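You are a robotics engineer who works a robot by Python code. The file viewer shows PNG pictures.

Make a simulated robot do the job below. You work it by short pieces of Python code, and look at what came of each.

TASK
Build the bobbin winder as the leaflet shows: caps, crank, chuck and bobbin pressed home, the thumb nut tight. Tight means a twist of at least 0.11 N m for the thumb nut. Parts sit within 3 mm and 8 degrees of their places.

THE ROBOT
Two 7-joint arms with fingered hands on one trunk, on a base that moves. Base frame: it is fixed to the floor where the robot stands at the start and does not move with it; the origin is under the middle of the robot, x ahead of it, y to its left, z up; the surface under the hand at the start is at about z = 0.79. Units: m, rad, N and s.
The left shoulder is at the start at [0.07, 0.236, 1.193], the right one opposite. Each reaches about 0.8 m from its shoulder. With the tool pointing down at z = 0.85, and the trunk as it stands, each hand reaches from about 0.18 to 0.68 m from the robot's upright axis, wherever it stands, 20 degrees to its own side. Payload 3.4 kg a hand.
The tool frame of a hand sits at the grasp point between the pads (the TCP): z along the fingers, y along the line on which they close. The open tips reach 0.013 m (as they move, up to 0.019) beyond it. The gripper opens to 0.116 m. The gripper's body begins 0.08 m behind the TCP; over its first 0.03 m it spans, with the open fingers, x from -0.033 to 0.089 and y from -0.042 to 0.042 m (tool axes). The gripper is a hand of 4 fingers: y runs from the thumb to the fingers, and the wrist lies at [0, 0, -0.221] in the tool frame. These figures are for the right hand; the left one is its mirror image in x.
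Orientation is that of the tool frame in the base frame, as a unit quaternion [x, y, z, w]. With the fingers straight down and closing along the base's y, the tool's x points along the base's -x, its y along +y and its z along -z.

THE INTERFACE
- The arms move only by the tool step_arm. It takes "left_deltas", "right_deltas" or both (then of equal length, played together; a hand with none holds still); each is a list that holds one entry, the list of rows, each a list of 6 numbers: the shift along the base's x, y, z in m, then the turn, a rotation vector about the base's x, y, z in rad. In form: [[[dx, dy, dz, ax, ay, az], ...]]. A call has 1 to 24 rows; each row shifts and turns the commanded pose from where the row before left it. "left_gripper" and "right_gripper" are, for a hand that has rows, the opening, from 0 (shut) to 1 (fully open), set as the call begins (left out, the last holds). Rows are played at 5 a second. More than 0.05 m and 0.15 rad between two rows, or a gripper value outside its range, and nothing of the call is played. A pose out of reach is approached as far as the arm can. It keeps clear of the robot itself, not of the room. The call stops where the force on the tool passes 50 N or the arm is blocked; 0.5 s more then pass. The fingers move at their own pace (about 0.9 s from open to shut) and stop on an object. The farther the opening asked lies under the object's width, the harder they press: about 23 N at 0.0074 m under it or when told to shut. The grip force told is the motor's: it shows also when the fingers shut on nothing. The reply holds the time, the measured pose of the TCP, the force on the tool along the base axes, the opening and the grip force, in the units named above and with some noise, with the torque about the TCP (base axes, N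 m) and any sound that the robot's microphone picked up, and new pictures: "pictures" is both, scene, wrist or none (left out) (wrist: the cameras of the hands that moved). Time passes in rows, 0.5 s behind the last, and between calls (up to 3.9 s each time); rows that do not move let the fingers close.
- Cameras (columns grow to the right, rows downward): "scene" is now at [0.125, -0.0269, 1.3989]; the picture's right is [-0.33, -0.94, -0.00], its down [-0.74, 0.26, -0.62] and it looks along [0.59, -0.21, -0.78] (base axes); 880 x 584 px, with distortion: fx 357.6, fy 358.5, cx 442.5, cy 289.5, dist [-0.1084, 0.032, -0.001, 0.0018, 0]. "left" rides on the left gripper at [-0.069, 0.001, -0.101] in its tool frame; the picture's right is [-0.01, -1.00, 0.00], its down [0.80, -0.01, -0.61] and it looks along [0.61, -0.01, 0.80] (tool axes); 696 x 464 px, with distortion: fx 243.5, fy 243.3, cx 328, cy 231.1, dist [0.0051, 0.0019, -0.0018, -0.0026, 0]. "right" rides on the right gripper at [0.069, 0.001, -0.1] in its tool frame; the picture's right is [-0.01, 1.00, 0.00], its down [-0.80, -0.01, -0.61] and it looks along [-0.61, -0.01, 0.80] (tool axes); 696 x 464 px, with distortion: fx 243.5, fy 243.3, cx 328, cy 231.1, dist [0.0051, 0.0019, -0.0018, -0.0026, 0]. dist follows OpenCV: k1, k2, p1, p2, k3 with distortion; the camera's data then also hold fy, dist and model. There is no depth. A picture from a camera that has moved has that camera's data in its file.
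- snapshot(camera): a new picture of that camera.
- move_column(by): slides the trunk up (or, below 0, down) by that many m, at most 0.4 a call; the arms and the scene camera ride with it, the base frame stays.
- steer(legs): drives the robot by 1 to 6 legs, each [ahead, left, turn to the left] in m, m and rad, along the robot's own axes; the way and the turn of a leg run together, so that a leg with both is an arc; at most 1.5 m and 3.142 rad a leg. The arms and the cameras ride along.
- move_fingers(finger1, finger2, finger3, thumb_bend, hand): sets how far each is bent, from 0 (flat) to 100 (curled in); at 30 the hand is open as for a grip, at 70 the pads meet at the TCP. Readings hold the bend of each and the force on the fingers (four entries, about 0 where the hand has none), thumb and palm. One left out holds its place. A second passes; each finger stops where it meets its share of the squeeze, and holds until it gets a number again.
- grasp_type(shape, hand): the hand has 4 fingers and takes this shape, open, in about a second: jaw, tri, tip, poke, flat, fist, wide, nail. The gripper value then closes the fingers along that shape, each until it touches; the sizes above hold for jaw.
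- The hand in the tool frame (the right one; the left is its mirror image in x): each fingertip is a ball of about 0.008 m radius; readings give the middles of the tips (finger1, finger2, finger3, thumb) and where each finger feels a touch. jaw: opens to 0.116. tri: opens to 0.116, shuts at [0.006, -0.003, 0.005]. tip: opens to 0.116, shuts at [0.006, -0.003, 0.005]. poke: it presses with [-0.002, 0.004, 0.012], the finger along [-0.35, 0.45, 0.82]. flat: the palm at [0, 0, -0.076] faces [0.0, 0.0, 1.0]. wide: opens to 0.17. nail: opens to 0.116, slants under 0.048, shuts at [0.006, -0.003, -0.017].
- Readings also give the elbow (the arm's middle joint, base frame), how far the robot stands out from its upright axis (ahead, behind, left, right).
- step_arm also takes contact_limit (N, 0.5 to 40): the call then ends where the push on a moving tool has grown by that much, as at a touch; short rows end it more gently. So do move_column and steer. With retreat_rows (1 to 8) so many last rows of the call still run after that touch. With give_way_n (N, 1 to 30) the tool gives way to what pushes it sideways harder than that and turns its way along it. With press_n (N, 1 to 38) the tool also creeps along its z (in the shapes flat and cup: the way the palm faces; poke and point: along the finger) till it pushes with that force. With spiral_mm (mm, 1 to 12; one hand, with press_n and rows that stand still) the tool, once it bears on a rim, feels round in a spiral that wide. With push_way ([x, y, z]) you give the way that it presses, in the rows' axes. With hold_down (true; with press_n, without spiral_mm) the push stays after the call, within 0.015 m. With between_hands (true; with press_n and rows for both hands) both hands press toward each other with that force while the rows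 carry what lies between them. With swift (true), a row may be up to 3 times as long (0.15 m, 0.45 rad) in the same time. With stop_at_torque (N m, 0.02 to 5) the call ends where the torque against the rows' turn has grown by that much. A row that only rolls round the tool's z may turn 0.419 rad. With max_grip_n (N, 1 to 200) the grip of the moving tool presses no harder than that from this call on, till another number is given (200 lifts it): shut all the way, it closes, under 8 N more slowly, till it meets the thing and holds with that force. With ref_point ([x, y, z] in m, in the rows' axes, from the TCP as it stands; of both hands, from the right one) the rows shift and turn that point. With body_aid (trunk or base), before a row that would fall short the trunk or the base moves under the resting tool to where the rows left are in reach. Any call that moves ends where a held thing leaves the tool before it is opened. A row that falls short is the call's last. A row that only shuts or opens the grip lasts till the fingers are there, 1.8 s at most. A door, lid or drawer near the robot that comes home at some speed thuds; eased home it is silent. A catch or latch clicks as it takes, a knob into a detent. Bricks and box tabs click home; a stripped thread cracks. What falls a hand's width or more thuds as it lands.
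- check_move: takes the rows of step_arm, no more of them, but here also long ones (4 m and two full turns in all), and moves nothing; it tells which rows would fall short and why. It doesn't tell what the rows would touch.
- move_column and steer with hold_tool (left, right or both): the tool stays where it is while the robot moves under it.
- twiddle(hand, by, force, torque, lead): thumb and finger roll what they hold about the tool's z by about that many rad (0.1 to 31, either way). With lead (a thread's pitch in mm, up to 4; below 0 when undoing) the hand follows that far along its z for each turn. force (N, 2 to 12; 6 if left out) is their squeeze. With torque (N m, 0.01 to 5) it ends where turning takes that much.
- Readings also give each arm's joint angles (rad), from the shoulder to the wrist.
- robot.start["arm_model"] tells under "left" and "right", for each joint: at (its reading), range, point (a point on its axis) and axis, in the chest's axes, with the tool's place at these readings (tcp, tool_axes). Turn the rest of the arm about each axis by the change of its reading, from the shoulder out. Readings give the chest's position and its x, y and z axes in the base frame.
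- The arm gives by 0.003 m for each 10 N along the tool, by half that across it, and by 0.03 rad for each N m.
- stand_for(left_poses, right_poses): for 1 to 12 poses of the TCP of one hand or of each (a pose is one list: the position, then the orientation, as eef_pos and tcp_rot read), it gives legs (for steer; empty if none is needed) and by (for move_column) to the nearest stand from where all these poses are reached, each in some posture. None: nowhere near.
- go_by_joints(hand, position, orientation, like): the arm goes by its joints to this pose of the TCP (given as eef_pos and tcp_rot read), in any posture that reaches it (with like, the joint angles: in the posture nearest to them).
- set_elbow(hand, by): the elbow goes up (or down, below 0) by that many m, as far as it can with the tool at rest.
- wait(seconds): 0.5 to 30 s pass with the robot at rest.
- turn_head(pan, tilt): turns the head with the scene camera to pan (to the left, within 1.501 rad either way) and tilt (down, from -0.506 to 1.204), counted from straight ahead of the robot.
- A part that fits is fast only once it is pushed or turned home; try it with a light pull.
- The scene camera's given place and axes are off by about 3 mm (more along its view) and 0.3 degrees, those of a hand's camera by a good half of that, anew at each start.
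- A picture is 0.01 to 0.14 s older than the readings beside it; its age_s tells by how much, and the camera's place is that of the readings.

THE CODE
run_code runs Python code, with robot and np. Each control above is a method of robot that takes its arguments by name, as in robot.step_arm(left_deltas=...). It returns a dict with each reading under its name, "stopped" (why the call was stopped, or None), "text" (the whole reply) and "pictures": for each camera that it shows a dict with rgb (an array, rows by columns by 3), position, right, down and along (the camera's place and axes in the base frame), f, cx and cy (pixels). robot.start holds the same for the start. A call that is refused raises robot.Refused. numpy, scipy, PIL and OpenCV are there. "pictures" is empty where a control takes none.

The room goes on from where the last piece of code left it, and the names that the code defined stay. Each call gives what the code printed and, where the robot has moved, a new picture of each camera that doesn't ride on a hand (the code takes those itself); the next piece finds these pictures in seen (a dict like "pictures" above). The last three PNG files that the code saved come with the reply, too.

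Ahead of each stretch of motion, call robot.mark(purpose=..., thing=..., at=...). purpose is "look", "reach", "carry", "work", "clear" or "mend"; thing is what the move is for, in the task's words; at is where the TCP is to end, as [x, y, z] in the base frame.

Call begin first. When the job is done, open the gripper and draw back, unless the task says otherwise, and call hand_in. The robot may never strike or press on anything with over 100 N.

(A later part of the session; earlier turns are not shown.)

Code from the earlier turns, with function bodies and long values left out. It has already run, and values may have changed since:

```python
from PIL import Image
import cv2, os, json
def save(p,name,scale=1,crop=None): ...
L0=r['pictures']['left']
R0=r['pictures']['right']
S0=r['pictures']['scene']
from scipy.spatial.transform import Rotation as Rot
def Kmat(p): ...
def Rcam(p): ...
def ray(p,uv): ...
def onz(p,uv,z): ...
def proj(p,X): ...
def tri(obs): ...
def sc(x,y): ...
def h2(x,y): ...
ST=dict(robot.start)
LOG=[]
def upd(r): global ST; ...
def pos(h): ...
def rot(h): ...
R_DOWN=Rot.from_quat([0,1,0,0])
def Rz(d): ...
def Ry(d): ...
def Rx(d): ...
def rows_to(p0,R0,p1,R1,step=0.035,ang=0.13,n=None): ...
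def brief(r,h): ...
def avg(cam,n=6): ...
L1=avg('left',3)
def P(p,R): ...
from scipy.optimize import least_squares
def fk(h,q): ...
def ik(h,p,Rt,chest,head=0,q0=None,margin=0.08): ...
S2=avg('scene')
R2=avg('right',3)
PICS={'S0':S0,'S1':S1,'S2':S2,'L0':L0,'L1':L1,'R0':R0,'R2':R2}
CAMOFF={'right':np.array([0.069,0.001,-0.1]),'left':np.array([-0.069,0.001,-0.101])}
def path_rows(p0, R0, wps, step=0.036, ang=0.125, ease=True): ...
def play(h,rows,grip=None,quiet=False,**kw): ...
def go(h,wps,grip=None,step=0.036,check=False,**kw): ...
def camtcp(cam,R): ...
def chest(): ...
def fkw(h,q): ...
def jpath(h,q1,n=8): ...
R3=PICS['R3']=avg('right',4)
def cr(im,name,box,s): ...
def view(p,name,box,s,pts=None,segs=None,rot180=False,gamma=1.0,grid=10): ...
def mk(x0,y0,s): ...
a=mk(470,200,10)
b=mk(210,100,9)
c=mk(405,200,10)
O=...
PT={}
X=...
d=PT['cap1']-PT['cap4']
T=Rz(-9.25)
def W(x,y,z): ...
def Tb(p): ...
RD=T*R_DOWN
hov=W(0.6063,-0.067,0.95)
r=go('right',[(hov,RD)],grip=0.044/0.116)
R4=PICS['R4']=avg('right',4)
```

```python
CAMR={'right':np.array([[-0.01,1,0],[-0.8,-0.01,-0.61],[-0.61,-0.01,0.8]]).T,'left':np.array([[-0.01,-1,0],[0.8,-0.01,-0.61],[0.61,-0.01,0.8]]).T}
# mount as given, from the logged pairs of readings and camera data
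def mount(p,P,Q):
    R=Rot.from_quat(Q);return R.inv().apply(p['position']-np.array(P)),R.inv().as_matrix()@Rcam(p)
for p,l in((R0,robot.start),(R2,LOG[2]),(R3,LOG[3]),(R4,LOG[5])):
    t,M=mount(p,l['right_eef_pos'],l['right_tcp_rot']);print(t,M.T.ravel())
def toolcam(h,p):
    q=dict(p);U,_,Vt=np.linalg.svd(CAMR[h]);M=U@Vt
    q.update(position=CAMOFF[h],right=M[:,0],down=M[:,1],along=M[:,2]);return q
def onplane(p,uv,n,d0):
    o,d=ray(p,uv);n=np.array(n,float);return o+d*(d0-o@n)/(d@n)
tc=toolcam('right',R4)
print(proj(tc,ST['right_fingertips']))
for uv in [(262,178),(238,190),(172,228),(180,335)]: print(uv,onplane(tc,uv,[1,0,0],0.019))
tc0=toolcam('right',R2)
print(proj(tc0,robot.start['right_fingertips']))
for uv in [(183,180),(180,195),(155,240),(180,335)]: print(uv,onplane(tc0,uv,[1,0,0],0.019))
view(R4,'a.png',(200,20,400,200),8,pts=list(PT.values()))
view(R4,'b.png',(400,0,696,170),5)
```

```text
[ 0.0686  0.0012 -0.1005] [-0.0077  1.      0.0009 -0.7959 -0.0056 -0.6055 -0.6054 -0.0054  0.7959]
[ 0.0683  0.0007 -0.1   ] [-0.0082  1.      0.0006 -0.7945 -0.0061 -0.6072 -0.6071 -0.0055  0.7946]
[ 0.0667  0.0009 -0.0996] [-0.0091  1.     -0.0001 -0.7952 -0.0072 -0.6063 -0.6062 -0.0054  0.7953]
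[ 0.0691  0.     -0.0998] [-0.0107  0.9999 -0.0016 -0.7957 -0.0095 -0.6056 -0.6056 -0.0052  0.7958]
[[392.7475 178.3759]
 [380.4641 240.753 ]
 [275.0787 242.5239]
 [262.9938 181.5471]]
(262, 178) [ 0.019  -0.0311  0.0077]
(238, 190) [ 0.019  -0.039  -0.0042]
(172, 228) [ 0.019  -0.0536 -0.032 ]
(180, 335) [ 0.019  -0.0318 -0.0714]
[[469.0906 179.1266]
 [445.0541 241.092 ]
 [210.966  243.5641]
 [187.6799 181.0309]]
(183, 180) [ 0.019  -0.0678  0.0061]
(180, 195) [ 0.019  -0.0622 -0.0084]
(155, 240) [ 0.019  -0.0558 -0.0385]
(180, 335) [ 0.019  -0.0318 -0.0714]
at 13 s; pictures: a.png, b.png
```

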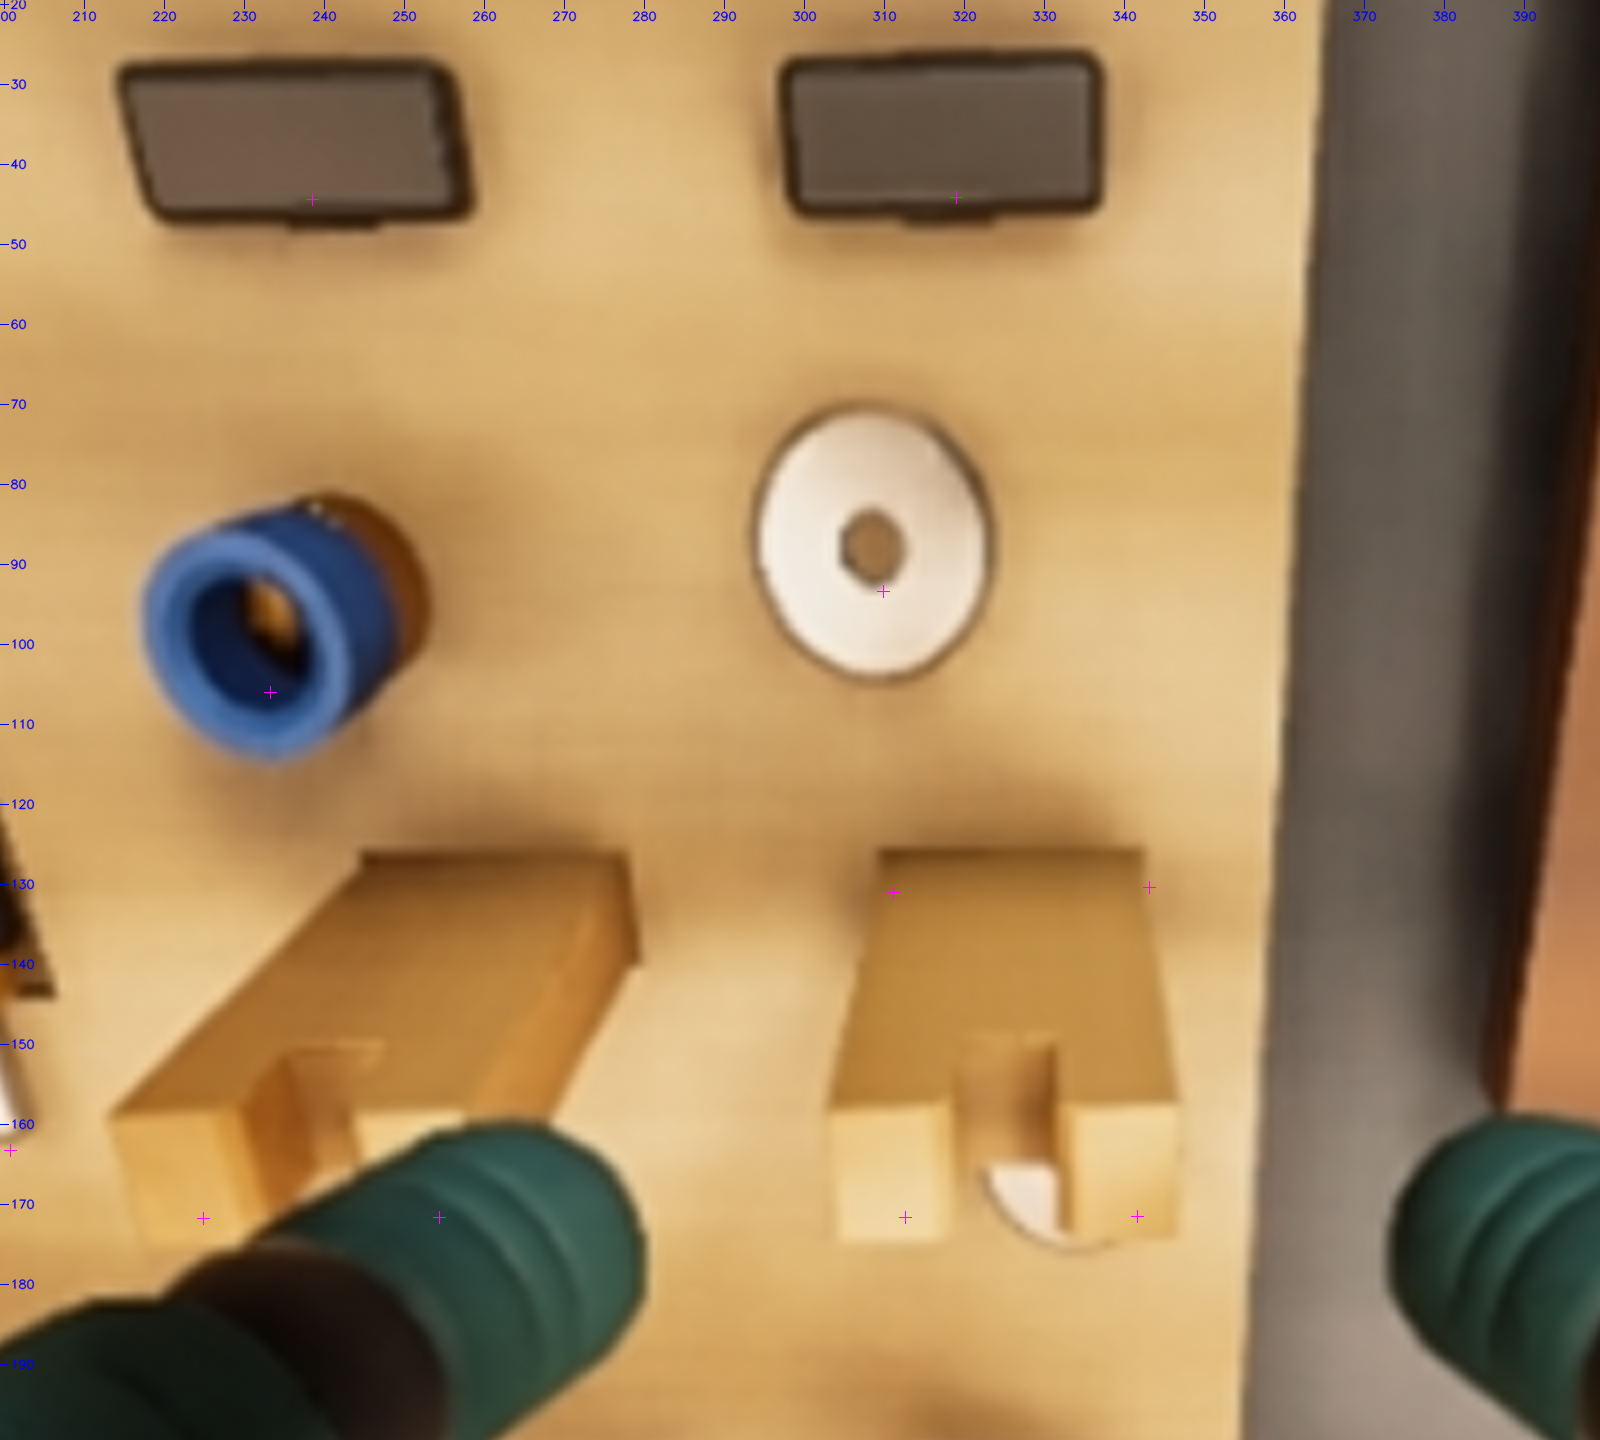

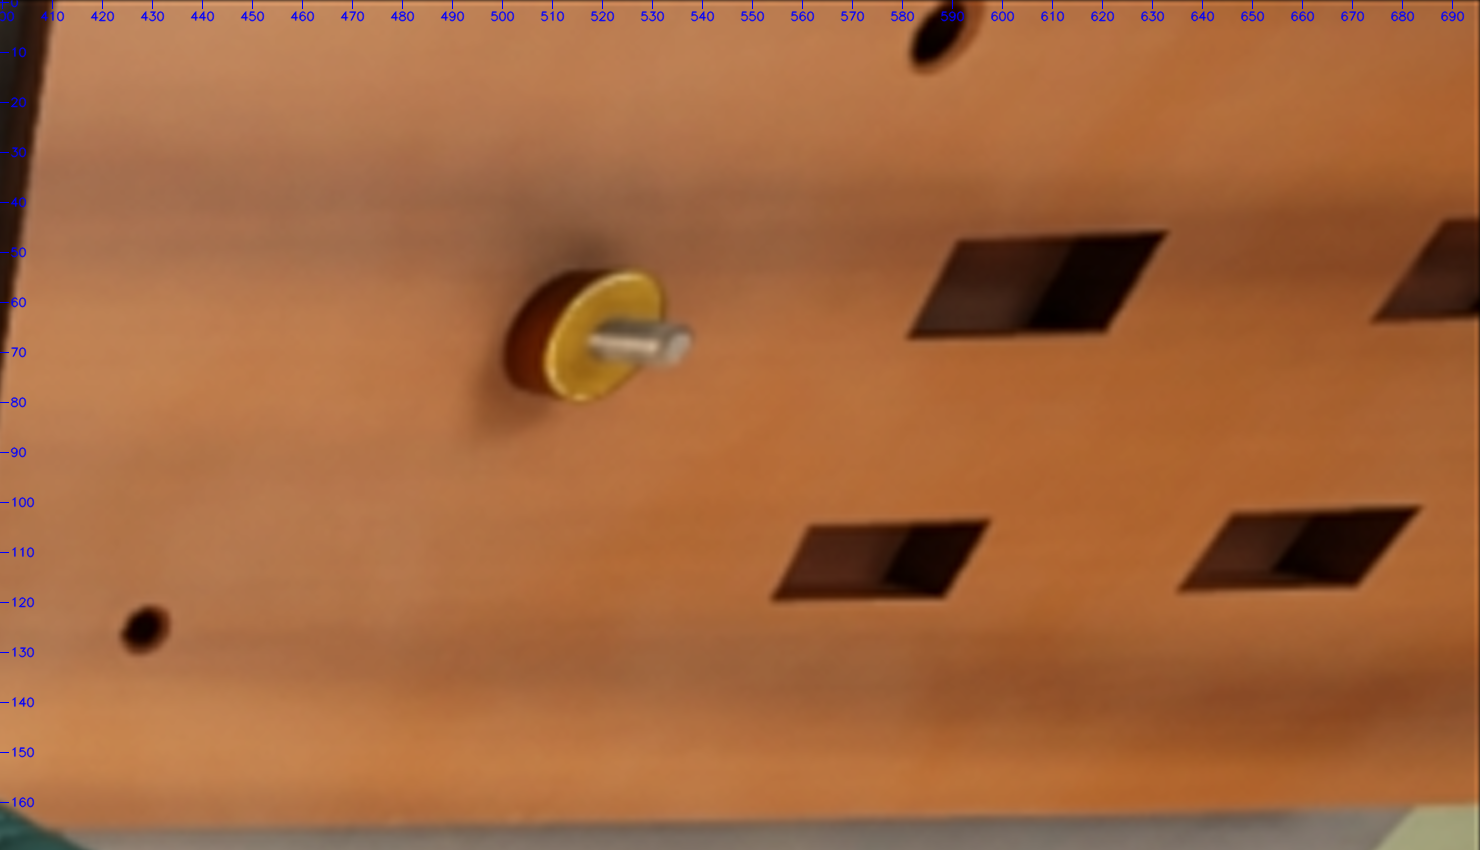

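```python
from scipy.ndimage import map_coordinates, gaussian_filter1d
def fimg(p):
    if '_f' not in p: p['_f']=p['rgb'].astype(np.float32)
    return p['_f']
def edges(p,uv,nrm,rng=3.0,sign=None,prefer=0.6):
    ts=np.arange(-rng-1,rng+1.01,0.25);I=fimg(p);tan=np.c_[-nrm[:,1],nrm[:,0]]
    prof=0
    for k in(-0.5,0,0.5):
        P=uv[:,None,:]+ts[None,:,None]*nrm[:,None,:]+k*tan[:,None,:]
        prof=prof+np.stack([map_coordinates(I[...,c],[P[...,1],P[...,0]],order=1,mode='nearest') for c in range(3)],-1)/3
    g=gaussian_filter1d(prof,2.0,axis=1,order=1,mode='nearest')*4
    m=np.linalg.norm(g,axis=2) if sign is None else np.maximum(0,g@np.array(sign,float))
    w=np.exp(-0.5*(ts/(rng*prefer*2))**2);ismax=np.zeros_like(m,bool);ismax[:,1:-1]=(m[:,1:-1]>=m[:,:-2])&(m[:,1:-1]>m[:,2:])
    ismax&=(np.abs(ts)<=rng)[None]
    sc_=np.where(ismax,m*w,0);i=np.clip(sc_.argmax(1),1,len(ts)-2);n=np.arange(len(uv))
    a_,b_,c_=m[n,i-1],m[n,i],m[n,i+1];den=a_-2*b_+c_
    off=ts[i]+0.25*np.where(den<-1e-9,0.5*(a_-c_)/np.minimum(den,-1e-9),0)
    H,Wd=I.shape[:2];ok=(sc_.max(1)>2)&(uv[:,0]>2)&(uv[:,0]<Wd-3)&(uv[:,1]>2)&(uv[:,1]<H-3)
    return off,np.where(ok,b_,0)
def seg(a,b,n=10,m=0.15):
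    s=np.linspace(m,1-m,n)[:,None];a=np.array(a,float);b=np.array(b,float)
    return a+(b-a)*s,np.tile((b-a)/np.linalg.norm(b-a),(n,1))
def circ(c,r,e1=(1,0,0),e2=(0,1,0),n=36,a0=0,a1=360):
    t=np.radians(np.linspace(a0,a1,n,endpoint=(a1-a0<360)))[:,None];e1=np.array(e1,float);e2=np.array(e2,float)
    return np.array(c)+r*(np.cos(t)*e1+np.sin(t)*e2),-np.sin(t)*e1+np.cos(t)*e2
def cat(*L): return np.vstack([l[0] for l in L]),np.vstack([l[1] for l in L])
def rect(c,dx,dy,R,n=8,m=0.2):
    C=[np.array(c)+R.apply([sx*dx/2,sy*dy/2,0]) for sx,sy in((1,1),(-1,1),(-1,-1),(1,-1))]
    return cat(*[seg(C[i],C[(i+1)%4],n,m) for i in range(4)])
def pn(p,cur):
    uv=proj(p,cur[0]);t=proj(p,cur[0]+cur[1]*1e-4)-uv;t/=np.linalg.norm(t,axis=1)[:,None]
    return uv,np.c_[t[:,1],-t[:,0]]
def locate(p,cur,c,guess=None,rng=3.0,sign=None):
    uv,n=pn(p,cur);c0=proj(p,c)[0];x=np.zeros(3)
    if guess is not None: x[:2]=np.array(guess)-c0
    A=np.c_[n,np.ones(len(n))]
    for rg in(rng,rng,1.5,1.0):
        off,st=edges(p,uv+x[:2]+x[2]*n,n,rg,sign);ok=st>0
        if ok.sum()<6: return None,9,0
        s=least_squares(lambda d:np.r_[(A@d-off)[ok],0.3*(x[2]+d[2])],np.zeros(3),loss='soft_l1',f_scale=0.2);x+=s.x
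    return c0+x[:2],float(np.median(np.abs((A@s.x-off)[ok]))),x[2]
b4=mk(400,0,5);a4=mk(200,20,8)
zp=0.8235
for n,cs in dict(NR=[(958,240),(1168,231),(1107,331),(906,339)],FR=[(808,526),(991,520),(945,597),(771,600)],FL=[(1232,514),(1422,507),(1358,586),(1177,591)]).items():
    print(n,[Tb(onz(R4,b4(*u),zp))[:2] for u in cs])
print(Tb(onz(R4,b4(146,630),zp)),Tb(onz(R4,b4(946,30),zp)))
print('washer',Tb(onz(R4,a4(874,543),0.8145)),Tb(onz(R4,a4(753,543),0.8145)),Tb(onz(R4,a4(995,543),0.8145)))
print('cap',Tb(onz(R4,a4(778,57),0.819)),Tb(onz(R4,a4(1102,212),0.819)))
print('up',Tb(onz(R4,a4(829,1107),0.891)),Tb(onz(R4,a4(1179,1101),0.891)),Tb(onz(R4,a4(839,1243),0.891)))
```

```text
NR [array([0.5419, 0.1296]), array([0.5417, 0.1595]), array([0.5536, 0.1596]), array([0.5539, 0.1296])]
FR [array([0.5796, 0.1295]), array([0.5793, 0.1594]), array([0.5912, 0.1595]), array([0.5911, 0.1298])]
FL [array([0.5794, 0.1984]), array([0.5793, 0.2283]), array([0.5912, 0.2283]), array([0.5911, 0.1985])]
[0.5943 0.0222 0.8235] [0.5191 0.1129 0.8235]
washer [ 0.5653 -0.0826  0.8145] [ 0.5652 -0.0953  0.8145] [ 0.5654 -0.0699  0.8145]
cap [ 0.5266 -0.0886  0.819 ] [ 0.538 -0.059  0.819]
up [ 0.5969 -0.0835  0.891 ] [ 0.5966 -0.0541  0.891 ] [ 0.6091 -0.0836  0.891 ]
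at 13 s; pictures: none, as the robot has not moved
```

```python
FE={}
def addrect(n,c,dx,dy): FE[n]=dict(c=np.array(c),f=lambda c,dx=dx,dy=dy:rect(c,dx,dy,T))
def addcirc(n,c,r): FE[n]=dict(c=np.array(c),f=lambda c,r=r:circ(c,r))
addrect('mNR',W(0.5485,0.1465,0.8225),0.012,0.03);addrect('mFR',W(0.5865,0.1465,0.8225),0.012,0.03)
addrect('mNL',W(0.5485,0.2155,0.8225),0.012,0.03);addrect('mFL',W(0.5865,0.2155,0.8225),0.012,0.03)
addcirc('hS',W(0.5955,0.0235,0.8225),0.0035);addcirc('hG',W(0.520,0.1145,0.8225),0.0035)
addcirc('felt',W(0.581,-0.258,0.815),0.017);addcirc('washer',W(0.5675,-0.082,0.8145),0.0125)
for i in range(4): addrect('cap%d'%(i+1),W(0.5345,-0.073-0.0603*i,0.816),0.013,0.03)
addcirc('nut',np.array([0.4553,-0.2062,0.820]),0.012)
def sheet(items,name,half=14,s=6,ncol=9):
    tiles=[]
    for lab,p,uv,cur in items:
        x0,y0=int(round(uv[0]))-half,int(round(uv[1]))-half
        a=view(p,None,(x0,y0,x0+2*half,y0+2*half),s,grid=0)
        for u in cur: cv2.circle(a,(int(round(s*(u[0]-x0+0.5)-0.5)),int(round(s*(u[1]-y0+0.5)-0.5))),1,(0,255,255),-1)
        cv2.putText(a,lab,(2,12),0,0.42,(0,0,255),1,cv2.LINE_AA);tiles.append(a)
    while len(tiles)%ncol: tiles.append(np.zeros_like(tiles[0]))
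    Image.fromarray(np.vstack([np.hstack(tiles[i:i+ncol]) for i in range(0,len(tiles),ncol)])).save(name)
tray=['felt','washer','cap1','cap2','cap3','cap4','nut'];plate=['mNR','mFR','mNL','mFL','hS','hG']
VIS={'S0':tray+plate,'S1':tray+plate,'S2':tray+plate,'S4':tray+plate,'L0':tray[:-1]+plate,'L1':plate[:4],'R0':tray+['mNL','mFL'],'R2':tray+['hS'],'R4':tray[:-1]+['mNR','mFR','mFL','hS']}
OBS={};items=[]
for k,fs in VIS.items():
    p=PICS[k]
    for n in fs:
        c_=FE[n]['c'];cur=FE[n]['f'](c_);uv,res,gr=locate(p,cur,c_,rng=3.5 if k=='R4' else 2.5)
        if uv is None: print('miss',k,n);continue
        OBS[k,n]=uv;u2,nn=pn(p,cur);items.append((f'{k} {n} {res:.2f}',p,uv,u2+uv-proj(p,c_)[0]+gr*nn))
sheet([i for i in items if i[0][0]=='S'],'a.png');sheet([i for i in items if i[0][0]!='S'],'b.png',half=24,s=4,ncol=8)
```

```text
at 13 s; pictures: a.png, b.png
```

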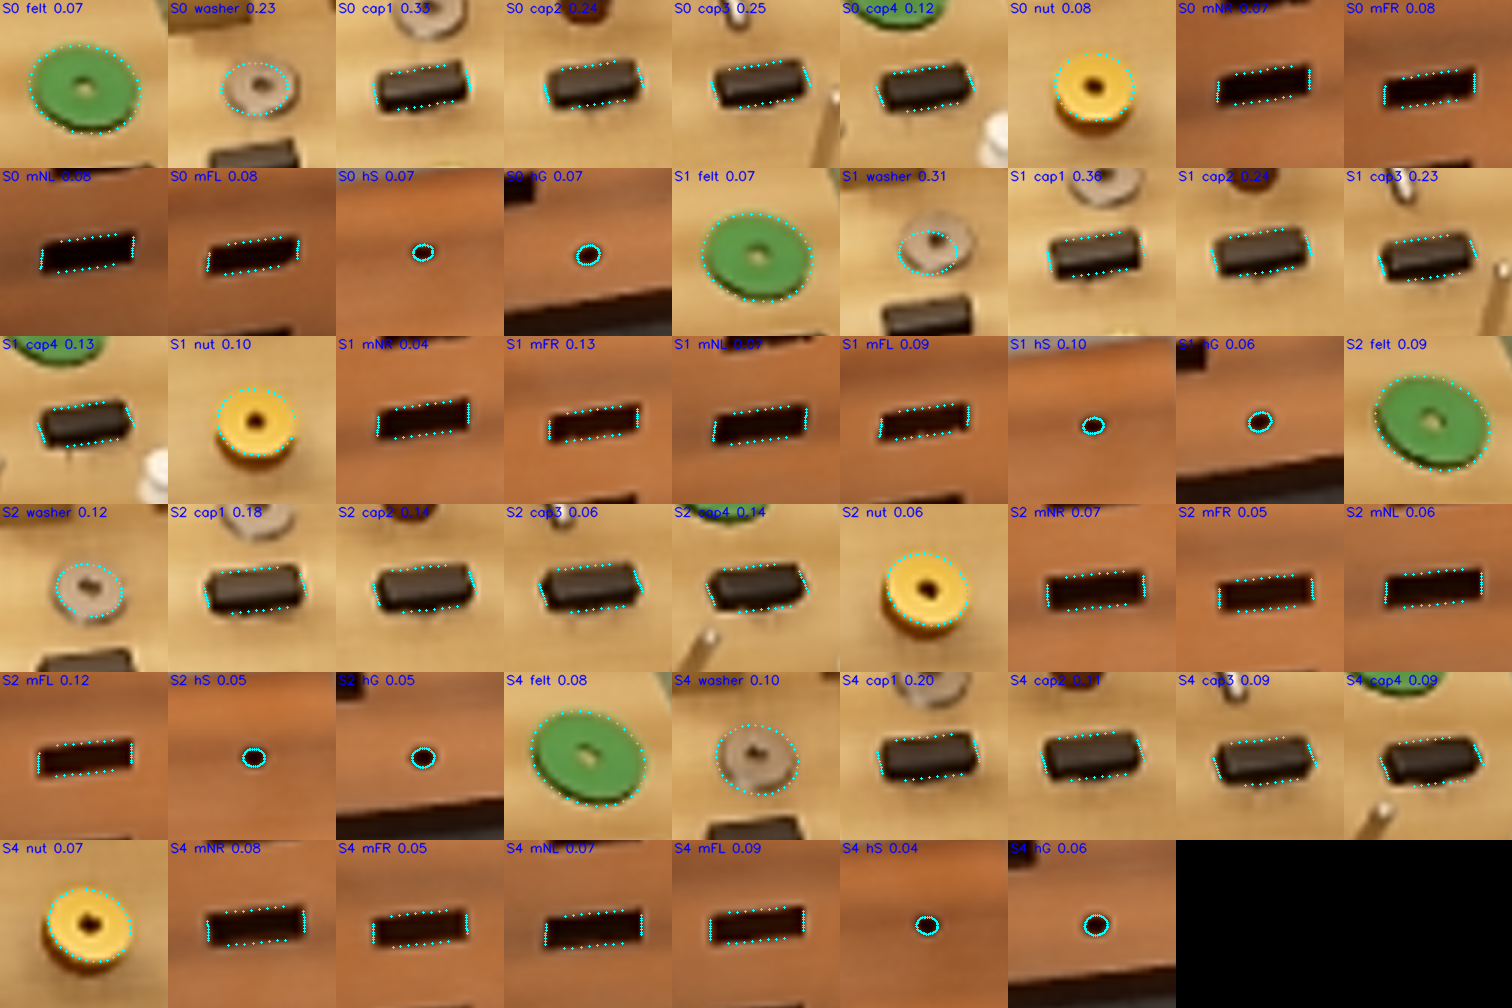

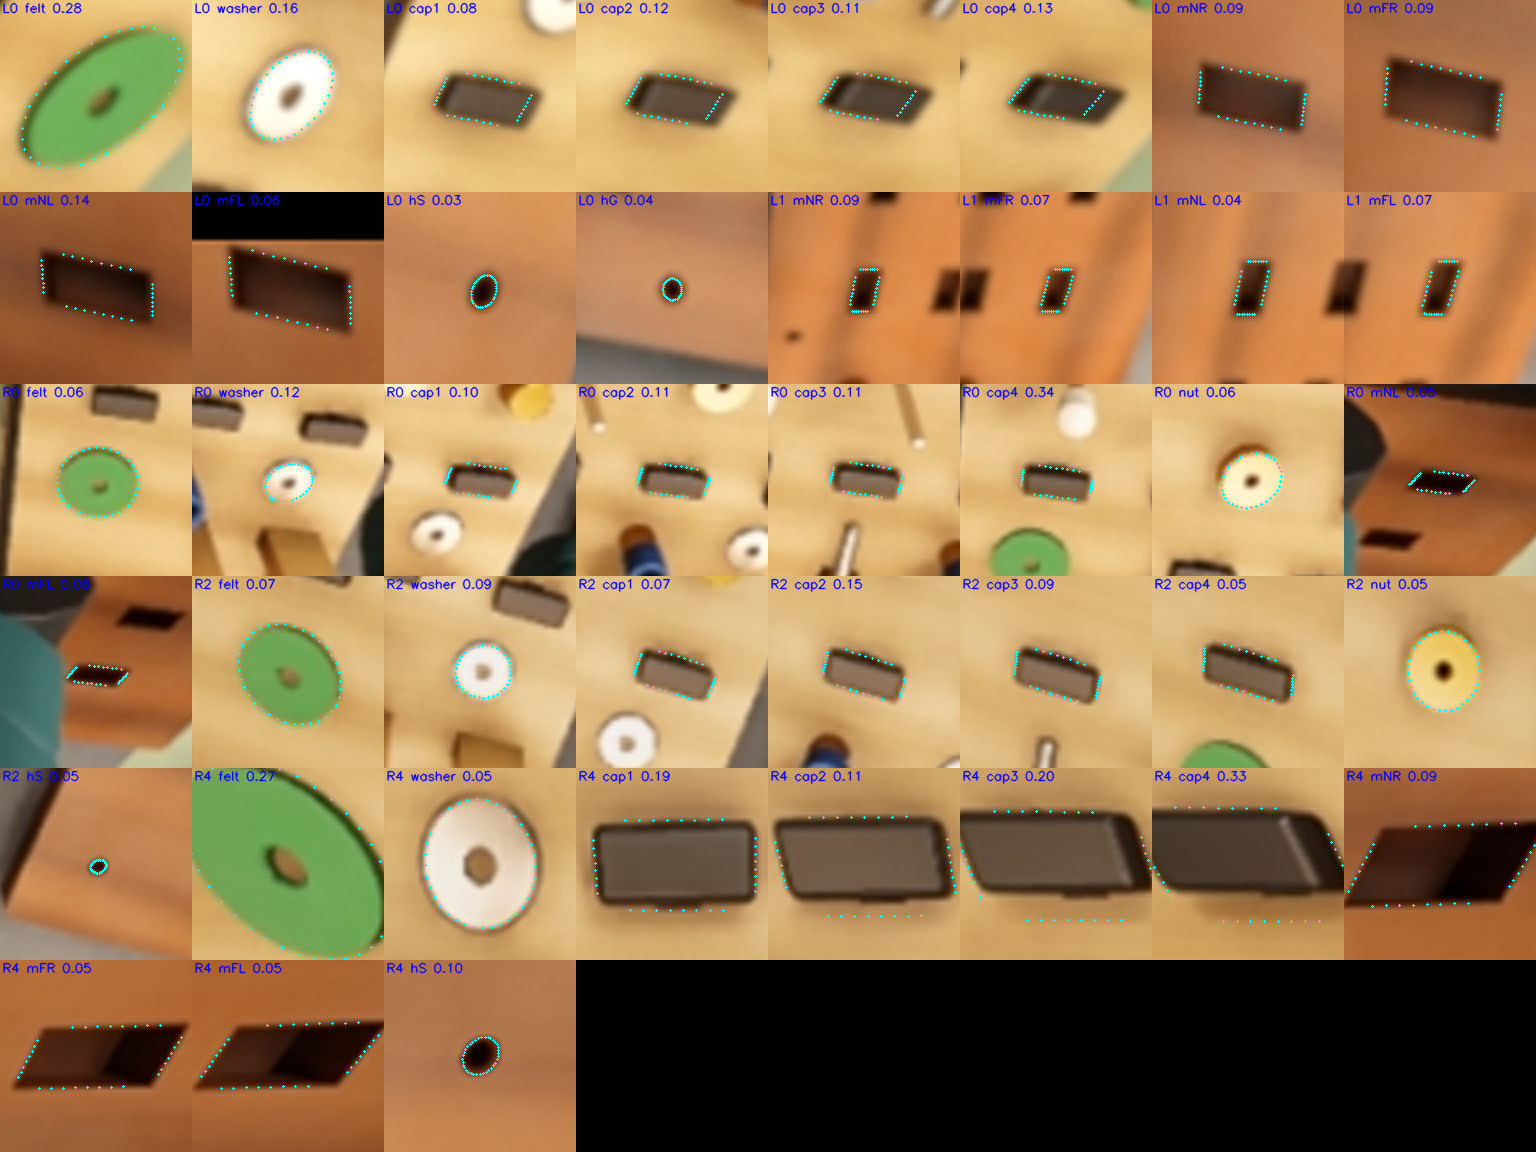

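```python
def ortho(p,c,half,res=0.0002,R=None):
    R=T if R is None else R
    hx,hy=(half,half) if np.isscalar(half) else half
    nx,ny=int(round(2*hx/res))+1,int(round(2*hy/res))+1
    X,Y=np.meshgrid(np.linspace(hx,-hx,nx),np.linspace(hy,-hy,ny),indexing='ij')
    G=np.array(c)+R.apply(np.c_[X.ravel(),Y.ravel(),np.zeros(X.size)])
    uv=proj(p,G).astype(np.float32).reshape(nx,ny,2)
    return cv2.remap(p['rgb'],uv[...,0],uv[...,1],cv2.INTER_CUBIC),G.reshape(nx,ny,3)
from scipy import ndimage as ndi
def blob(p,c,half,score,thr=None):
    a,G=ortho(p,c,half,0.00025);s=score(a.astype(float))
    if thr is None: thr=0.5*(np.percentile(s,90)+np.median(np.r_[s[0],s[-1],s[:,0],s[:,-1]]))
    lab,n=ndi.label(s>thr);
    if n==0: return None,0
    sz=ndi.sum(np.ones_like(s),lab,range(1,n+1));m=ndi.binary_fill_holes(lab==1+np.argmax(sz))
    return G[m].mean(0),m.sum()*0.25**2
for k,fs in VIS.items():
    p=PICS[k]
    for n in fs:
        if n[:3]=='cap': X,ar=blob(p,FE[n]['c'],(0.018,0.026),lambda a:-a[...,0])
        elif n=='felt': X,ar=blob(p,FE[n]['c'],0.027,lambda a:(a[...,1]-a[...,0])/(a[...,1]+a[...,0]+20))
        else: continue
        OBS[k,n]=proj(p,X)[0]
for k in('S0','S1','S2','S4'): OBS.pop((k,'washer'),None)
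def corr(p,x):
    R=Rcam(p);R2_=R@Rot.from_rotvec(x[3:6]).as_matrix();q={k:v for k,v in p.items() if k!='_f'}
    q.update(position=p['position']+R@x[:3],right=R2_[:,0],down=R2_[:,1],along=R2_[:,2]);return q
EXTRA=[]  # (camera letter, pseudo picture, point, uv, sigma)
def BA(sp=0.0003,sr=0.0005,base=False,verbose=True):
    ks=sorted({k for k,n in OBS});ns=sorted({n for k,n in OBS});cams='SLR'
    pri=np.r_[[.003,.003,.005],[.0052]*3,[.0017,.0017,.0025],[.003]*3,[.0017,.0017,.0025],[.003]*3]
    def unpack(x):
        M={c:x[6*i:6*i+6]*pri[6*i:6*i+6] for i,c in enumerate(cams)};o=18
        E={k:x[o+6*i:o+6*i+6]*np.r_[[sp]*3,[sr]*3] for i,k in enumerate(ks)};o+=6*len(ks)
        b=x[o:o+3]*(0.003 if base else 0);o+=3
        X={n:FE[n]['c']+x[o+3*i:o+3*i+3]*0.001 for i,n in enumerate(ns)};return M,E,b,X,o
    def f(x,det=False):
        M,E,b,X,o=unpack(x);out=[x[:o]];D={}
        for k in ks:
            q=corr(PICS[k],M[k[0]]+E[k]);fs=[n for n in ns if (k,n) in OBS];P=np.array([X[n] for n in fs])
            if k in('S0','S1','L0','L1','R0'): P=Rot.from_rotvec([0,0,b[2]]).apply(P)+np.r_[b[:2],0]
            e=proj(q,P)-np.array([OBS[k,n] for n in fs]);D[k]=dict(zip(fs,e))
            sg=np.array([0.15 if n[0] in'mh' else 0.3 for n in fs])[:,None];z=(e/sg).ravel();out.append(z/np.sqrt(np.sqrt(1+z*z/4)))
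        zs=np.array([X[n][2] for n in plate]);out.append((zs-zs.mean())/0.0002)
        for cl,pp,P,uv,sg in EXTRA: out.append((proj(corr(pp,M[cl]),P)[0]-uv)/sg)
        return D if det else np.concatenate(out)
    s=least_squares(f,np.zeros(18+6*len(ks)+3+3*len(ns)));M,E,b,X,o=unpack(s.x);D=f(s.x,True)
    sd=np.sqrt(np.diag(np.linalg.pinv(s.jac.T@s.jac)))
    if verbose:
        print('cost',2*s.cost,'nres',len(s.fun)-len(s.x),'base',b)
        for i,c_ in enumerate(cams): print(c_,(M[c_][:3]*1000).round(2),np.degrees(M[c_][3:]).round(2),'sd',(sd[6*i:6*i+6]*pri[6*i:6*i+6]*[1000,1000,1000,57.3,57.3,57.3]).round(2))
        for k in ks: print(k,'rms',np.sqrt(np.mean(np.square(list(D[k].values())))).round(2),(E[k]*[1000,1000,1000,57.3,57.3,57.3]).round(2),end=' | ')
        print()
        for i,n in enumerate(ns): print(n,Tb(X[n]),sd[o+3*i:o+3*i+3].round(2))
    return M,E,X
MC,EC,XF=BA();_=BA(base=True)
```

```text
cost 48.59211992121227 nres 149 base [-0. -0.  0.]
S [1.91 0.5  3.7 ] [-0.04 -0.06 -0.27] sd [1.26 1.92 1.32 0.16 0.1  0.07]
L [-1.53 -0.85  0.38] [-0.02 -0.1  -0.  ] sd [0.76 1.13 1.31 0.11 0.09 0.08]
R [ 1.39  1.5  -0.38] [ 0.07  0.04 -0.12] sd [0.74 1.03 1.27 0.09 0.06 0.08]
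L0 rms 0.08 [-0.09  0.01  0.03 -0.   -0.01  0.  ] | L1 rms 0.05 [ 0.04 -0.03 -0.02  0.    0.   -0.  ] | R0 rms 0.09 [ 0.15  0.39  0.08 -0.03  0.01  0.01] | R2 rms 0.15 [ 0.13 -0.57 -0.33  0.04  0.01  0.01] | R4 rms 0.08 [-0.24  0.23  0.24 -0.01 -0.01 -0.03] | S0 rms 0.06 [-0.02  0.   -0.02 -0.   -0.    0.  ] | S1 rms 0.07 [-0.02 -0.01  0.    0.   -0.   -0.  ] | S2 rms 0.07 [ 0.04 -0.    0.02  0.    0.   -0.  ] | S4 rms 0.08 [ 0.02  0.02  0.01 -0.    0.   -0.  ] | 
cap1 [ 0.5334 -0.0731  0.8189] [0.67 0.68 1.54]
cap2 [ 0.5338 -0.133   0.8192] [0.7  0.72 1.53]
cap3 [ 0.5341 -0.1928  0.8193] [0.74 0.76 1.53]
cap4 [ 0.5345 -0.2527  0.8191] [0.78 0.79 1.53]
felt [ 0.5817 -0.2575  0.8172] [0.8  0.83 1.56]
hG [0.5196 0.1158 0.8215] [0.61 0.54 1.54]
hS [0.596  0.0243 0.8215] [0.68 0.64 1.54]
mFL [0.5861 0.217  0.8218] [0.67 0.54 1.55]
mFR [0.5864 0.1479 0.8217] [0.65 0.56 1.54]
mNL [0.5481 0.2168 0.8218] [0.63 0.52 1.55]
mNR [0.5485 0.1478 0.8217] [0.61 0.54 1.54]
nut [ 0.4814 -0.1295  0.8268] [0.74 0.72 1.61]
washer [ 0.5666 -0.0818  0.8185] [0.69 0.72 1.59]
cost 42.74741907478143 nres 149 base [-0.0009 -0.0004 -0.0003]
S [ 1.51 -0.23  4.47] [-0.07 -0.06 -0.3 ] sd [1.34 1.97 1.36 0.16 0.1  0.08]
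L [-1.65 -0.68  0.54] [-0.05 -0.09  0.02] sd [0.79 1.13 1.32 0.11 0.09 0.09]
R [ 2.32  2.04 -0.04] [ 0.07  0.02 -0.15] sd [0.87 1.08 1.3  0.09 0.06 0.08]
L0 rms 0.08 [-0.03 -0.03  0.01  0.   -0.    0.  ] | L1 rms 0.05 [-0.02  0.01 -0.   -0.   -0.    0.  ] | R0 rms 0.07 [ 0.09  0.23  0.07 -0.02  0.    0.01] | R2 rms 0.12 [ 0.15 -0.39 -0.19  0.03  0.01  0.01] | R4 rms 0.08 [-0.17  0.22  0.12 -0.01 -0.01 -0.02] | S0 rms 0.07 [ 0.09  0.09 -0.04 -0.01  0.01  0.  ] | S1 rms 0.07 [ 0.09  0.08 -0.01 -0.01  0.01 -0.  ] | S2 rms 0.07 [-0.07 -0.1   0.04  0.01 -0.01 -0.  ] | S4 rms 0.08 [-0.1  -0.08  0.02  0.01 -0.01 -0.  ] | 
cap1 [ 0.5339 -0.0722  0.8195] [0.79 0.82 1.56]
cap2 [ 0.5343 -0.132   0.8199] [0.84 0.87 1.56]
cap3 [ 0.5346 -0.1916  0.82  ] [0.88 0.92 1.56]
cap4 [ 0.535  -0.2514  0.8199] [0.94 0.98 1.57]
felt [ 0.5822 -0.2562  0.818 ] [0.95 1.01 1.59]
hG [0.5201 0.1164 0.8219] [0.7  0.63 1.55]
hS [0.5964 0.0251 0.822 ] [0.77 0.74 1.55]
mFL [0.5865 0.2175 0.8222] [0.73 0.59 1.56]
mFR [0.5869 0.1485 0.8221] [0.72 0.63 1.56]
mNL [0.5486 0.2173 0.8222] [0.7  0.58 1.56]
mNR [0.549  0.1483 0.8221] [0.69 0.61 1.55]
nut [ 0.4819 -0.1285  0.8277] [0.87 0.88 1.65]
washer [ 0.5671 -0.0808  0.8192] [0.81 0.85 1.61]
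at 13 s; pictures: none, as the robot has not moved
```

```python
def tipcurve(pc,c,r,dirv,span=100):
    v=np.array(c)-pc['position'];d=np.linalg.norm(v);v/=d
    e1=np.array(dirv,float)-v*(v@dirv);e1/=np.linalg.norm(e1);e2=np.cross(v,e1)
    return circ(np.array(c)-v*r*r/d,r*np.sqrt(1-(r/d)**2),e1,e2,30,-span,span)
items=[];TOBS=[]
for k,hw,dy in(('R2',0.066,0.3),('R4',0.030,-0.6)):
    tc=toolcam('right',PICS[k])
    for sx,sy in((1,1),(-1,1),(-1,-1),(1,-1)):
        c_=np.array([0.019*sx,hw*sy,0.005]);cur=tipcurve(tc,c_,0.008,[0,dy*sy,1])
        uv,res,gr=locate(tc,cur,c_,guess=proj(tc,c_)[0]+[-1,-2],rng=4);u2,nn=pn(tc,cur)
        print(k,sx,sy,uv-proj(tc,c_)[0],res,gr);TOBS.append((c_,uv))
        items.append((f'{k} {res:.2f}',tc,uv,u2+uv-proj(tc,c_)[0]+gr*nn))
sheet(items,'a.png',half=30,s=6,ncol=4)
s=least_squares(lambda x:np.concatenate([proj(corr(tc,np.r_[x,MC['R'][3:]]),c_)[0]-uv for c_,uv in TOBS]),np.zeros(3));print(s.x*1000,s.fun.round(1))
```

```text
R2 1 1 [-2.5314 -2.7844] 0.27303836509766366 0.10150960053512914
R2 -1 1 [-1.6059 -3.7494] 0.15735831027078293 0.4633090071826797
R2 -1 -1 [-0.3817 -4.439 ] 0.10793487537792745 0.47647948807019574
R2 1 -1 [ 0.6682 -4.2752] 0.243821953700083 0.10914115177846312
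R4 1 1 [-1.6909 -3.4709] 0.14205320173115477 -0.38512304685881205
R4 -1 1 [-0.5839 -4.6445] 0.1432530710651101 0.34944176824103246
R4 -1 -1 [-1.1546 -5.0427] 0.16685266370530916 0.5453267310160607
R4 1 -1 [ 0.235  -3.7901] 0.1426640409285178 -0.3531956181508381
[ 0.3858  2.3154 -1.2694] [ 0.  -0.9 -0.3  0.1  0.6  0.3  0.  -0.1  0.1 -0.4 -0.8  0.9  0.8  1.  -0.4 -0.4]
at 13 s; pictures: a.png
```

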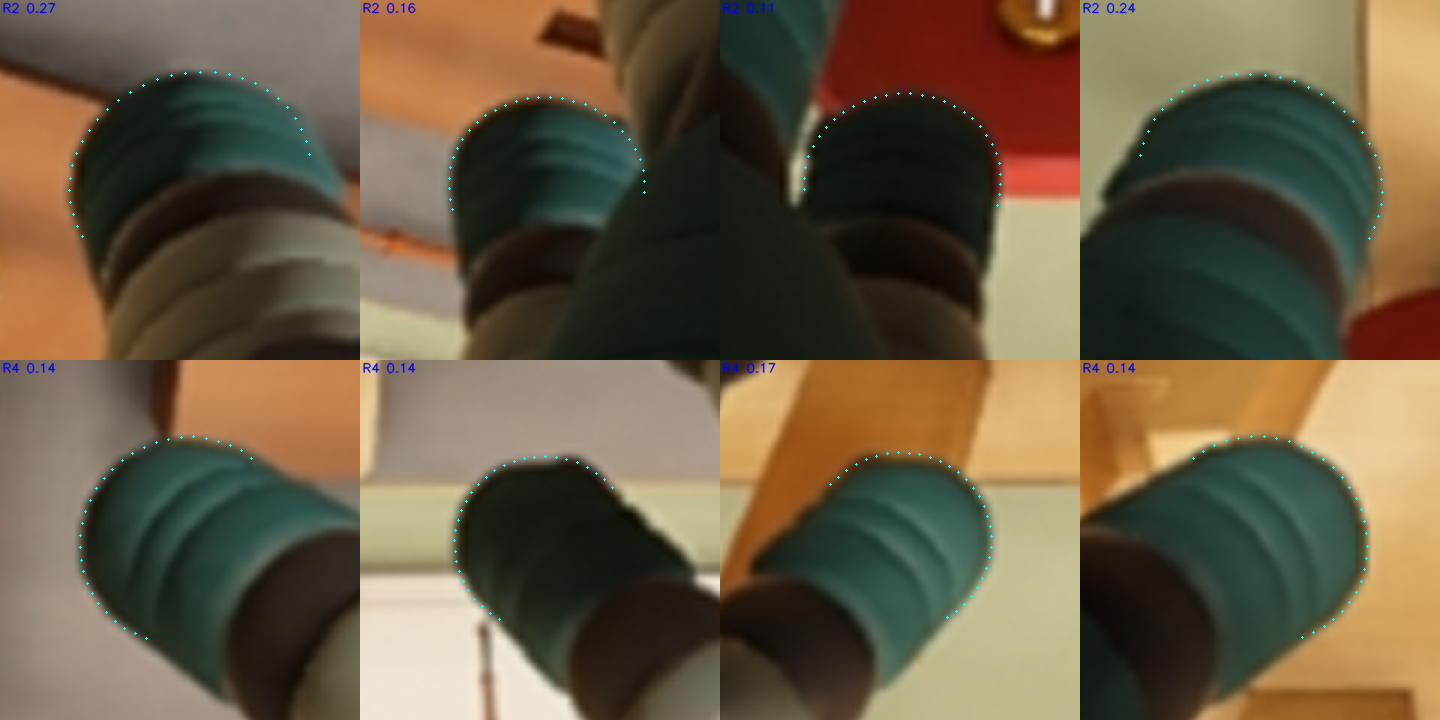

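```python
def orth(M): U,_,Vt=np.linalg.svd(M);return U@Vt
CAMR['right']=orth(np.array([[-0.0089,1,0],[-0.7953,-0.0071,-0.6061],[-0.6061,-0.0054,0.7953]]).T)
CAMOFF['right']=np.array([0.0688,0.0008,-0.1000])
t,M=mount(L1,LOG[0]['left_eef_pos'],LOG[0]['left_tcp_rot']);print(t,M.T.ravel());t,M=mount(L0,robot.start['left_eef_pos'],robot.start['left_tcp_rot']);print(t,M.T.ravel())
tc=toolcam('right',R4)
EXTRA[:]=[('R',tc,c_,uv,1.2) for c_,uv in TOBS]
MC,EC,XF=BA(base=True)
def cal(k):
    p=PICS[k];return corr(p,MC[k[0]]+EC.get(k,0))
def toolpose(k):
    p=PICS[k];h={'R':'right','L':'left'}[k[0]];R=Rcam(p)@CAMR[h].T;return p['position']-R@CAMOFF[h],Rot.from_matrix(R)
def fit(ks,model,x0,sig,rngs=(3,2,1.2,1.0),verbose=True,signs=None):
    # model(x,k) -> curve ; sig: prior sigmas
    x0=np.array(x0,float);sig=np.array(sig,float);z=np.zeros(len(x0));Ps={k:(cal(k) if isinstance(k,str) else k) for k in ks}
    for rg in rngs:
        D=[]
        for k in ks:
            cur=model(x0+z*sig,k);uv,n=pn(Ps[k],cur);off,st=edges(Ps[k],uv,n,rg);D.append((k,uv+off[:,None]*n,n,st>0))
        def f(z): return np.concatenate([(((proj(Ps[k],model(x0+z*sig,k)[0])-tg)*n).sum(1)/0.4)[ok] for k,tg,n,ok in D]+[z*0.5])
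        s=least_squares(f,z,loss='soft_l1',f_scale=0.7);z=s.x
    if verbose: print('med res px',np.median(np.abs(s.fun[:-len(z)])).round(3)*0.4,'n',len(s.fun)-len(z))
    return x0+z*sig
def show(ks,cur,name,c=None,half=40,s=8,gamma=1.0):
    tiles=[]
    for k in ks:
        p=cal(k);pts=cur(k) if callable(cur) else cur;pts=pts[0] if isinstance(pts,tuple) else pts;uv=proj(p,pts)
        cc=(uv.min(0)+uv.max(0))/2 if c is None else proj(p,c)[0]
        hf=half[k[0]] if isinstance(half,dict) else half;ss=s if not isinstance(half,dict) else s*max(half.values())/hf
        x0,y0=int(cc[0])-hf,int(cc[1])-hf;a=view(p,None,(x0,y0,x0+2*hf,y0+2*hf),ss,gamma=gamma)
        for u in uv: cv2.circle(a,(int(round(ss*(u[0]-x0+0.5)-0.5)),int(round(ss*(u[1]-y0+0.5)-0.5))),1,(0,255,255),-1)
        cv2.putText(a,k,(40,40),0,0.6,(255,0,255),1,cv2.LINE_AA);tiles.append(a)
    Hm=min(t.shape[0] for t in tiles);Image.fromarray(np.hstack([t[:Hm] for t in tiles])).save(name)
def boxedges(c,dims,R,p,n=8,top=True,bottom=False,zr=None):
    # visible edges of a box; c centre of the TOP face, dims (dx,dy,len)
    dx,dy,L=dims;o=R.inv().apply(p['position']-c);out=[]
    V=lambda a,b,z:np.array(c)+R.apply([a*dx/2,b*dy/2,z])
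    sx,sy=np.sign(o[0]),np.sign(o[1]);side=abs(o[1])>dy/2
    vs=[(sx,1),(sx,-1)] if not side else [(sx,-sy),(-sx,sy)]
    z0,z1=zr if zr else (0,-L)
    for a_,b_ in vs: out.append(seg(V(a_,b_,z0),V(a_,b_,z1),2*n,0.05))
    if top:
        for b_ in(1,-1):
            for a_ in(1,-1): out.append(seg(V(a_,b_,0),V(a_,b_*0.36,0),n//2,0.2))
            out.append(seg(V(1,b_,0),V(-1,b_,0),n//2,0.2))
    if bottom:
        out.append(seg(V(sx,1,-L),V(sx,-1,-L),2*n,0.1))
        if side: out.append(seg(V(1,sy,-L),V(-1,sy,-L),n,0.2))
    return cat(*out)
def upm(x,k):
    R=T*Rot.from_euler('ZYX',x[3:6]);return boxedges(W(*x[:3]),(x[6],x[7],0.07),R,cal(k))
UP={}
for n,(a_,b_) in dict(NL=(0.604,-0.067)).items():
    x=fit(['R4','R2','S4'],upm,[a_,b_,0.894,0,0,0,0.012,0.03],[.003,.003,.003,.02,.01,.01,.0005,.0005]);print(n,x);UP[n]=x
show(['R4','R2','S4'],lambda k:upm(x,k),'a.png',half=32,s=8)
print(toolpose('R4')[0],pos('right'))
```

```text
[-0.0673 -0.0006 -0.1004] [-0.0084 -1.      0.0013  0.7963 -0.0075 -0.6049  0.6049 -0.0041  0.7963]
[-0.0669  0.0003 -0.101 ] [-0.0076 -1.      0.0001  0.7937 -0.0061 -0.6083  0.6083 -0.0045  0.7937]
cost 53.07179260415718 nres 165 base [-0.0004  0.     -0.0005]
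S [ 2.47 -0.51  2.51] [-0.06 -0.03 -0.24] sd [1.24 1.88 0.74 0.15 0.1  0.07]
L [-0.96 -0.09 -0.53] [-0.03 -0.13  0.08] sd [0.71 0.84 0.73 0.11 0.09 0.08]
R [ 0.37  2.24 -1.16] [ 0.1   0.03 -0.08] sd [0.27 0.29 0.46 0.08 0.06 0.07]
L0 rms 0.09 [ 0.07 -0.02 -0.02  0.    0.    0.  ] | L1 rms 0.05 [-0.1   0.01  0.01 -0.   -0.01  0.  ] | R0 rms 0.08 [ 0.18  0.23  0.03 -0.02  0.01  0.01] | R2 rms 0.14 [ 0.21 -0.53 -0.32  0.04  0.01  0.01] | R4 rms 0.09 [-0.12  0.41  0.36 -0.02 -0.02 -0.02] | S0 rms 0.07 [ 0.07  0.05 -0.03 -0.01  0.01  0.  ] | S1 rms 0.07 [ 0.07  0.04 -0.   -0.01  0.01 -0.  ] | S2 rms 0.07 [-0.05 -0.05  0.03  0.01 -0.01 -0.  ] | S4 rms 0.08 [-0.07 -0.03  0.01  0.   -0.01 -0.  ] | 
cap1 [ 0.5336 -0.0739  0.8199] [0.45 0.38 0.72]
cap2 [ 0.5339 -0.1338  0.8203] [0.47 0.42 0.72]
cap3 [ 0.5342 -0.1935  0.8204] [0.5  0.46 0.72]
cap4 [ 0.5345 -0.2535  0.8203] [0.54 0.52 0.72]
felt [ 0.5818 -0.2583  0.8184] [0.57 0.55 0.76]
hG [0.52   0.1153 0.8223] [0.44 0.39 0.69]
hS [0.5964 0.0236 0.8223] [0.45 0.36 0.66]
mFL [0.5866 0.2165 0.8226] [0.49 0.44 0.7 ]
mFR [0.5869 0.1473 0.8225] [0.46 0.4  0.68]
mNL [0.5486 0.2164 0.8226] [0.48 0.42 0.7 ]
mNR [0.5489 0.1472 0.8225] [0.44 0.39 0.68]
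nut [ 0.4816 -0.1302  0.8278] [0.55 0.45 0.93]
washer [ 0.5668 -0.0826  0.8195] [0.48 0.41 0.83]
med res px 0.18000000000000002 n 168
NL [ 0.6035 -0.0685  0.8955  0.0007 -0.0015 -0.0052  0.0119  0.0295]
[ 0.5868 -0.1635  0.9514] [ 0.5873 -0.1628  0.9517]
at 13 s; pictures: a.png
```

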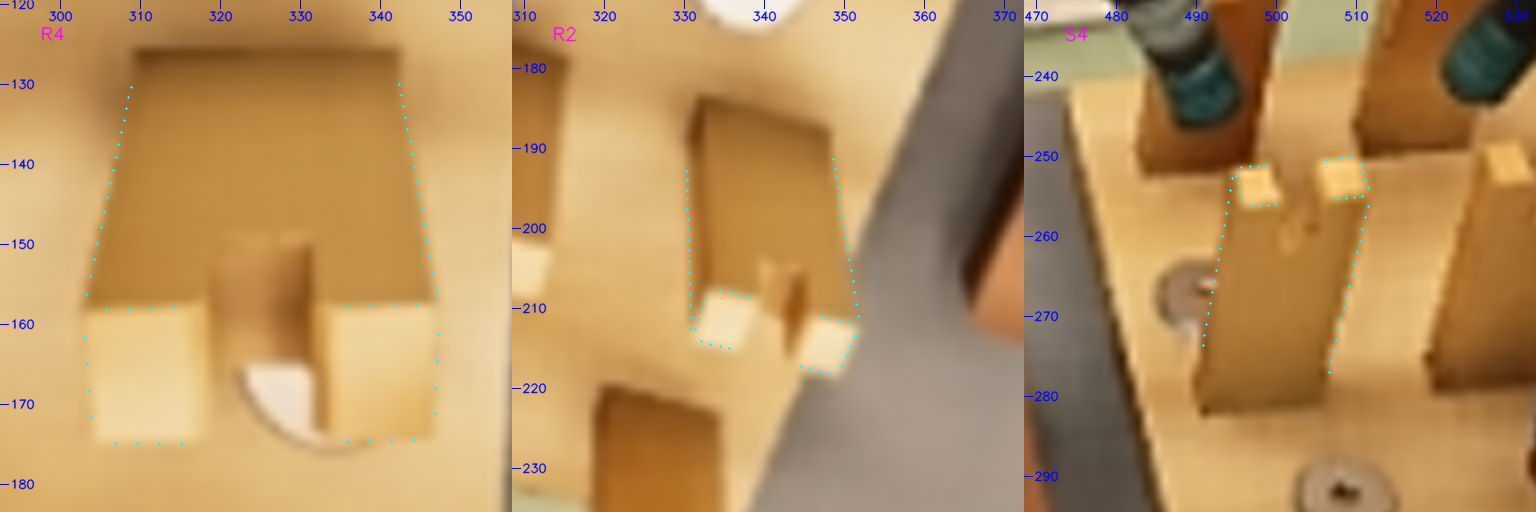

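```python
CAMR['left']=orth(np.array([[-0.008,-1,0.0005],[0.795,-0.0068,-0.6066],[0.6066,-0.0045,0.795]]).T);CAMOFF['left']=np.array([-0.0688,0.0008,-0.1006])
NP=[4]
def snap(cam,n=3):
    NP[0]+=1;k=cam[0].upper()+str(NP[0]);PICS[k]=avg(cam,n);return k
def here(h):
    p=robot.snapshot(camera=h)['pictures'][h];R=Rcam(p)@CAMR[h].T;return p['position']-R@CAMOFF[h],Rot.from_matrix(R)
def go(h,wps,grip=None,step=0.036,check=False,ease=True,**kw):
    p0,R0_=here(h);rows=path_rows(p0,R0_,wps,step,ease=ease)
    if check:
        print(len(rows),robot.check_move(**{h+'_deltas':[rows[:24]]})['text'].split('\n')[0]);return
    r=play(h,rows,grip,quiet=True,**kw);rep(h,r,wps[-1]);return r
def rep(h,r,tg=None):
    p,R=here(h);s=f"[{r['clock']}] {h} T-pos={Tb(p)} F'={Tb(r[h+'_ft_force']).round(1)} Tq'={Tb(r[h+'_torque']).round(2)} w={r[h+'_gripper_width']} g={r[h+'_gripper_force']} ff={r[h+'_finger forces']} stop={r['stopped']}"
    if tg is not None: s+=f" err_mm={(Tb(p-tg[0])*1000).round(1)} err_deg={np.degrees(Tb((R*tg[1].inv()).as_rotvec())).round(2)}"
    extra=[l for l in r['text'].split('\n') if not l.startswith(('left','right','clock','trunk','robot x','stands','chest','head'))]
    print(s,*extra)
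PIN=np.array([0.019,0,0.005])
def pinch(pt,R,off=PIN): return np.array(pt)-R.apply(off)
def G(w): return float(np.clip(w/0.116,0,1))
g=pinch(W(0.6035,-0.0685,0.8875),RD)
robot.mark(purpose='reach',thing='upright',at=g.tolist())
r=go('right',[(g+[0,0,0.025],RD,0.02),(g,RD,0.01)],grip=G(0.036),ease=False)
k=snap('right');print(k);view(cal(k),'a.png',(230,110,430,280),6,pts=upm(UP['NL'],k)[0][::4])
```

```text
[14.9] right T-pos=[ 0.6248 -0.0675  0.8908] F'=[-1.  -0.3  0.4] Tq'=[-0.01 -0.02 -0.02] w=0.0348 g=0.0 ff=[0.1, 0.0, 0.0, 0.0, 0.0, 0.0] stop=None err_mm=[ 2.3  1.  -1.7] err_deg=[-0.27 -0.15 -0.06]
R5
at 15 s; pictures: scene, a.png
```

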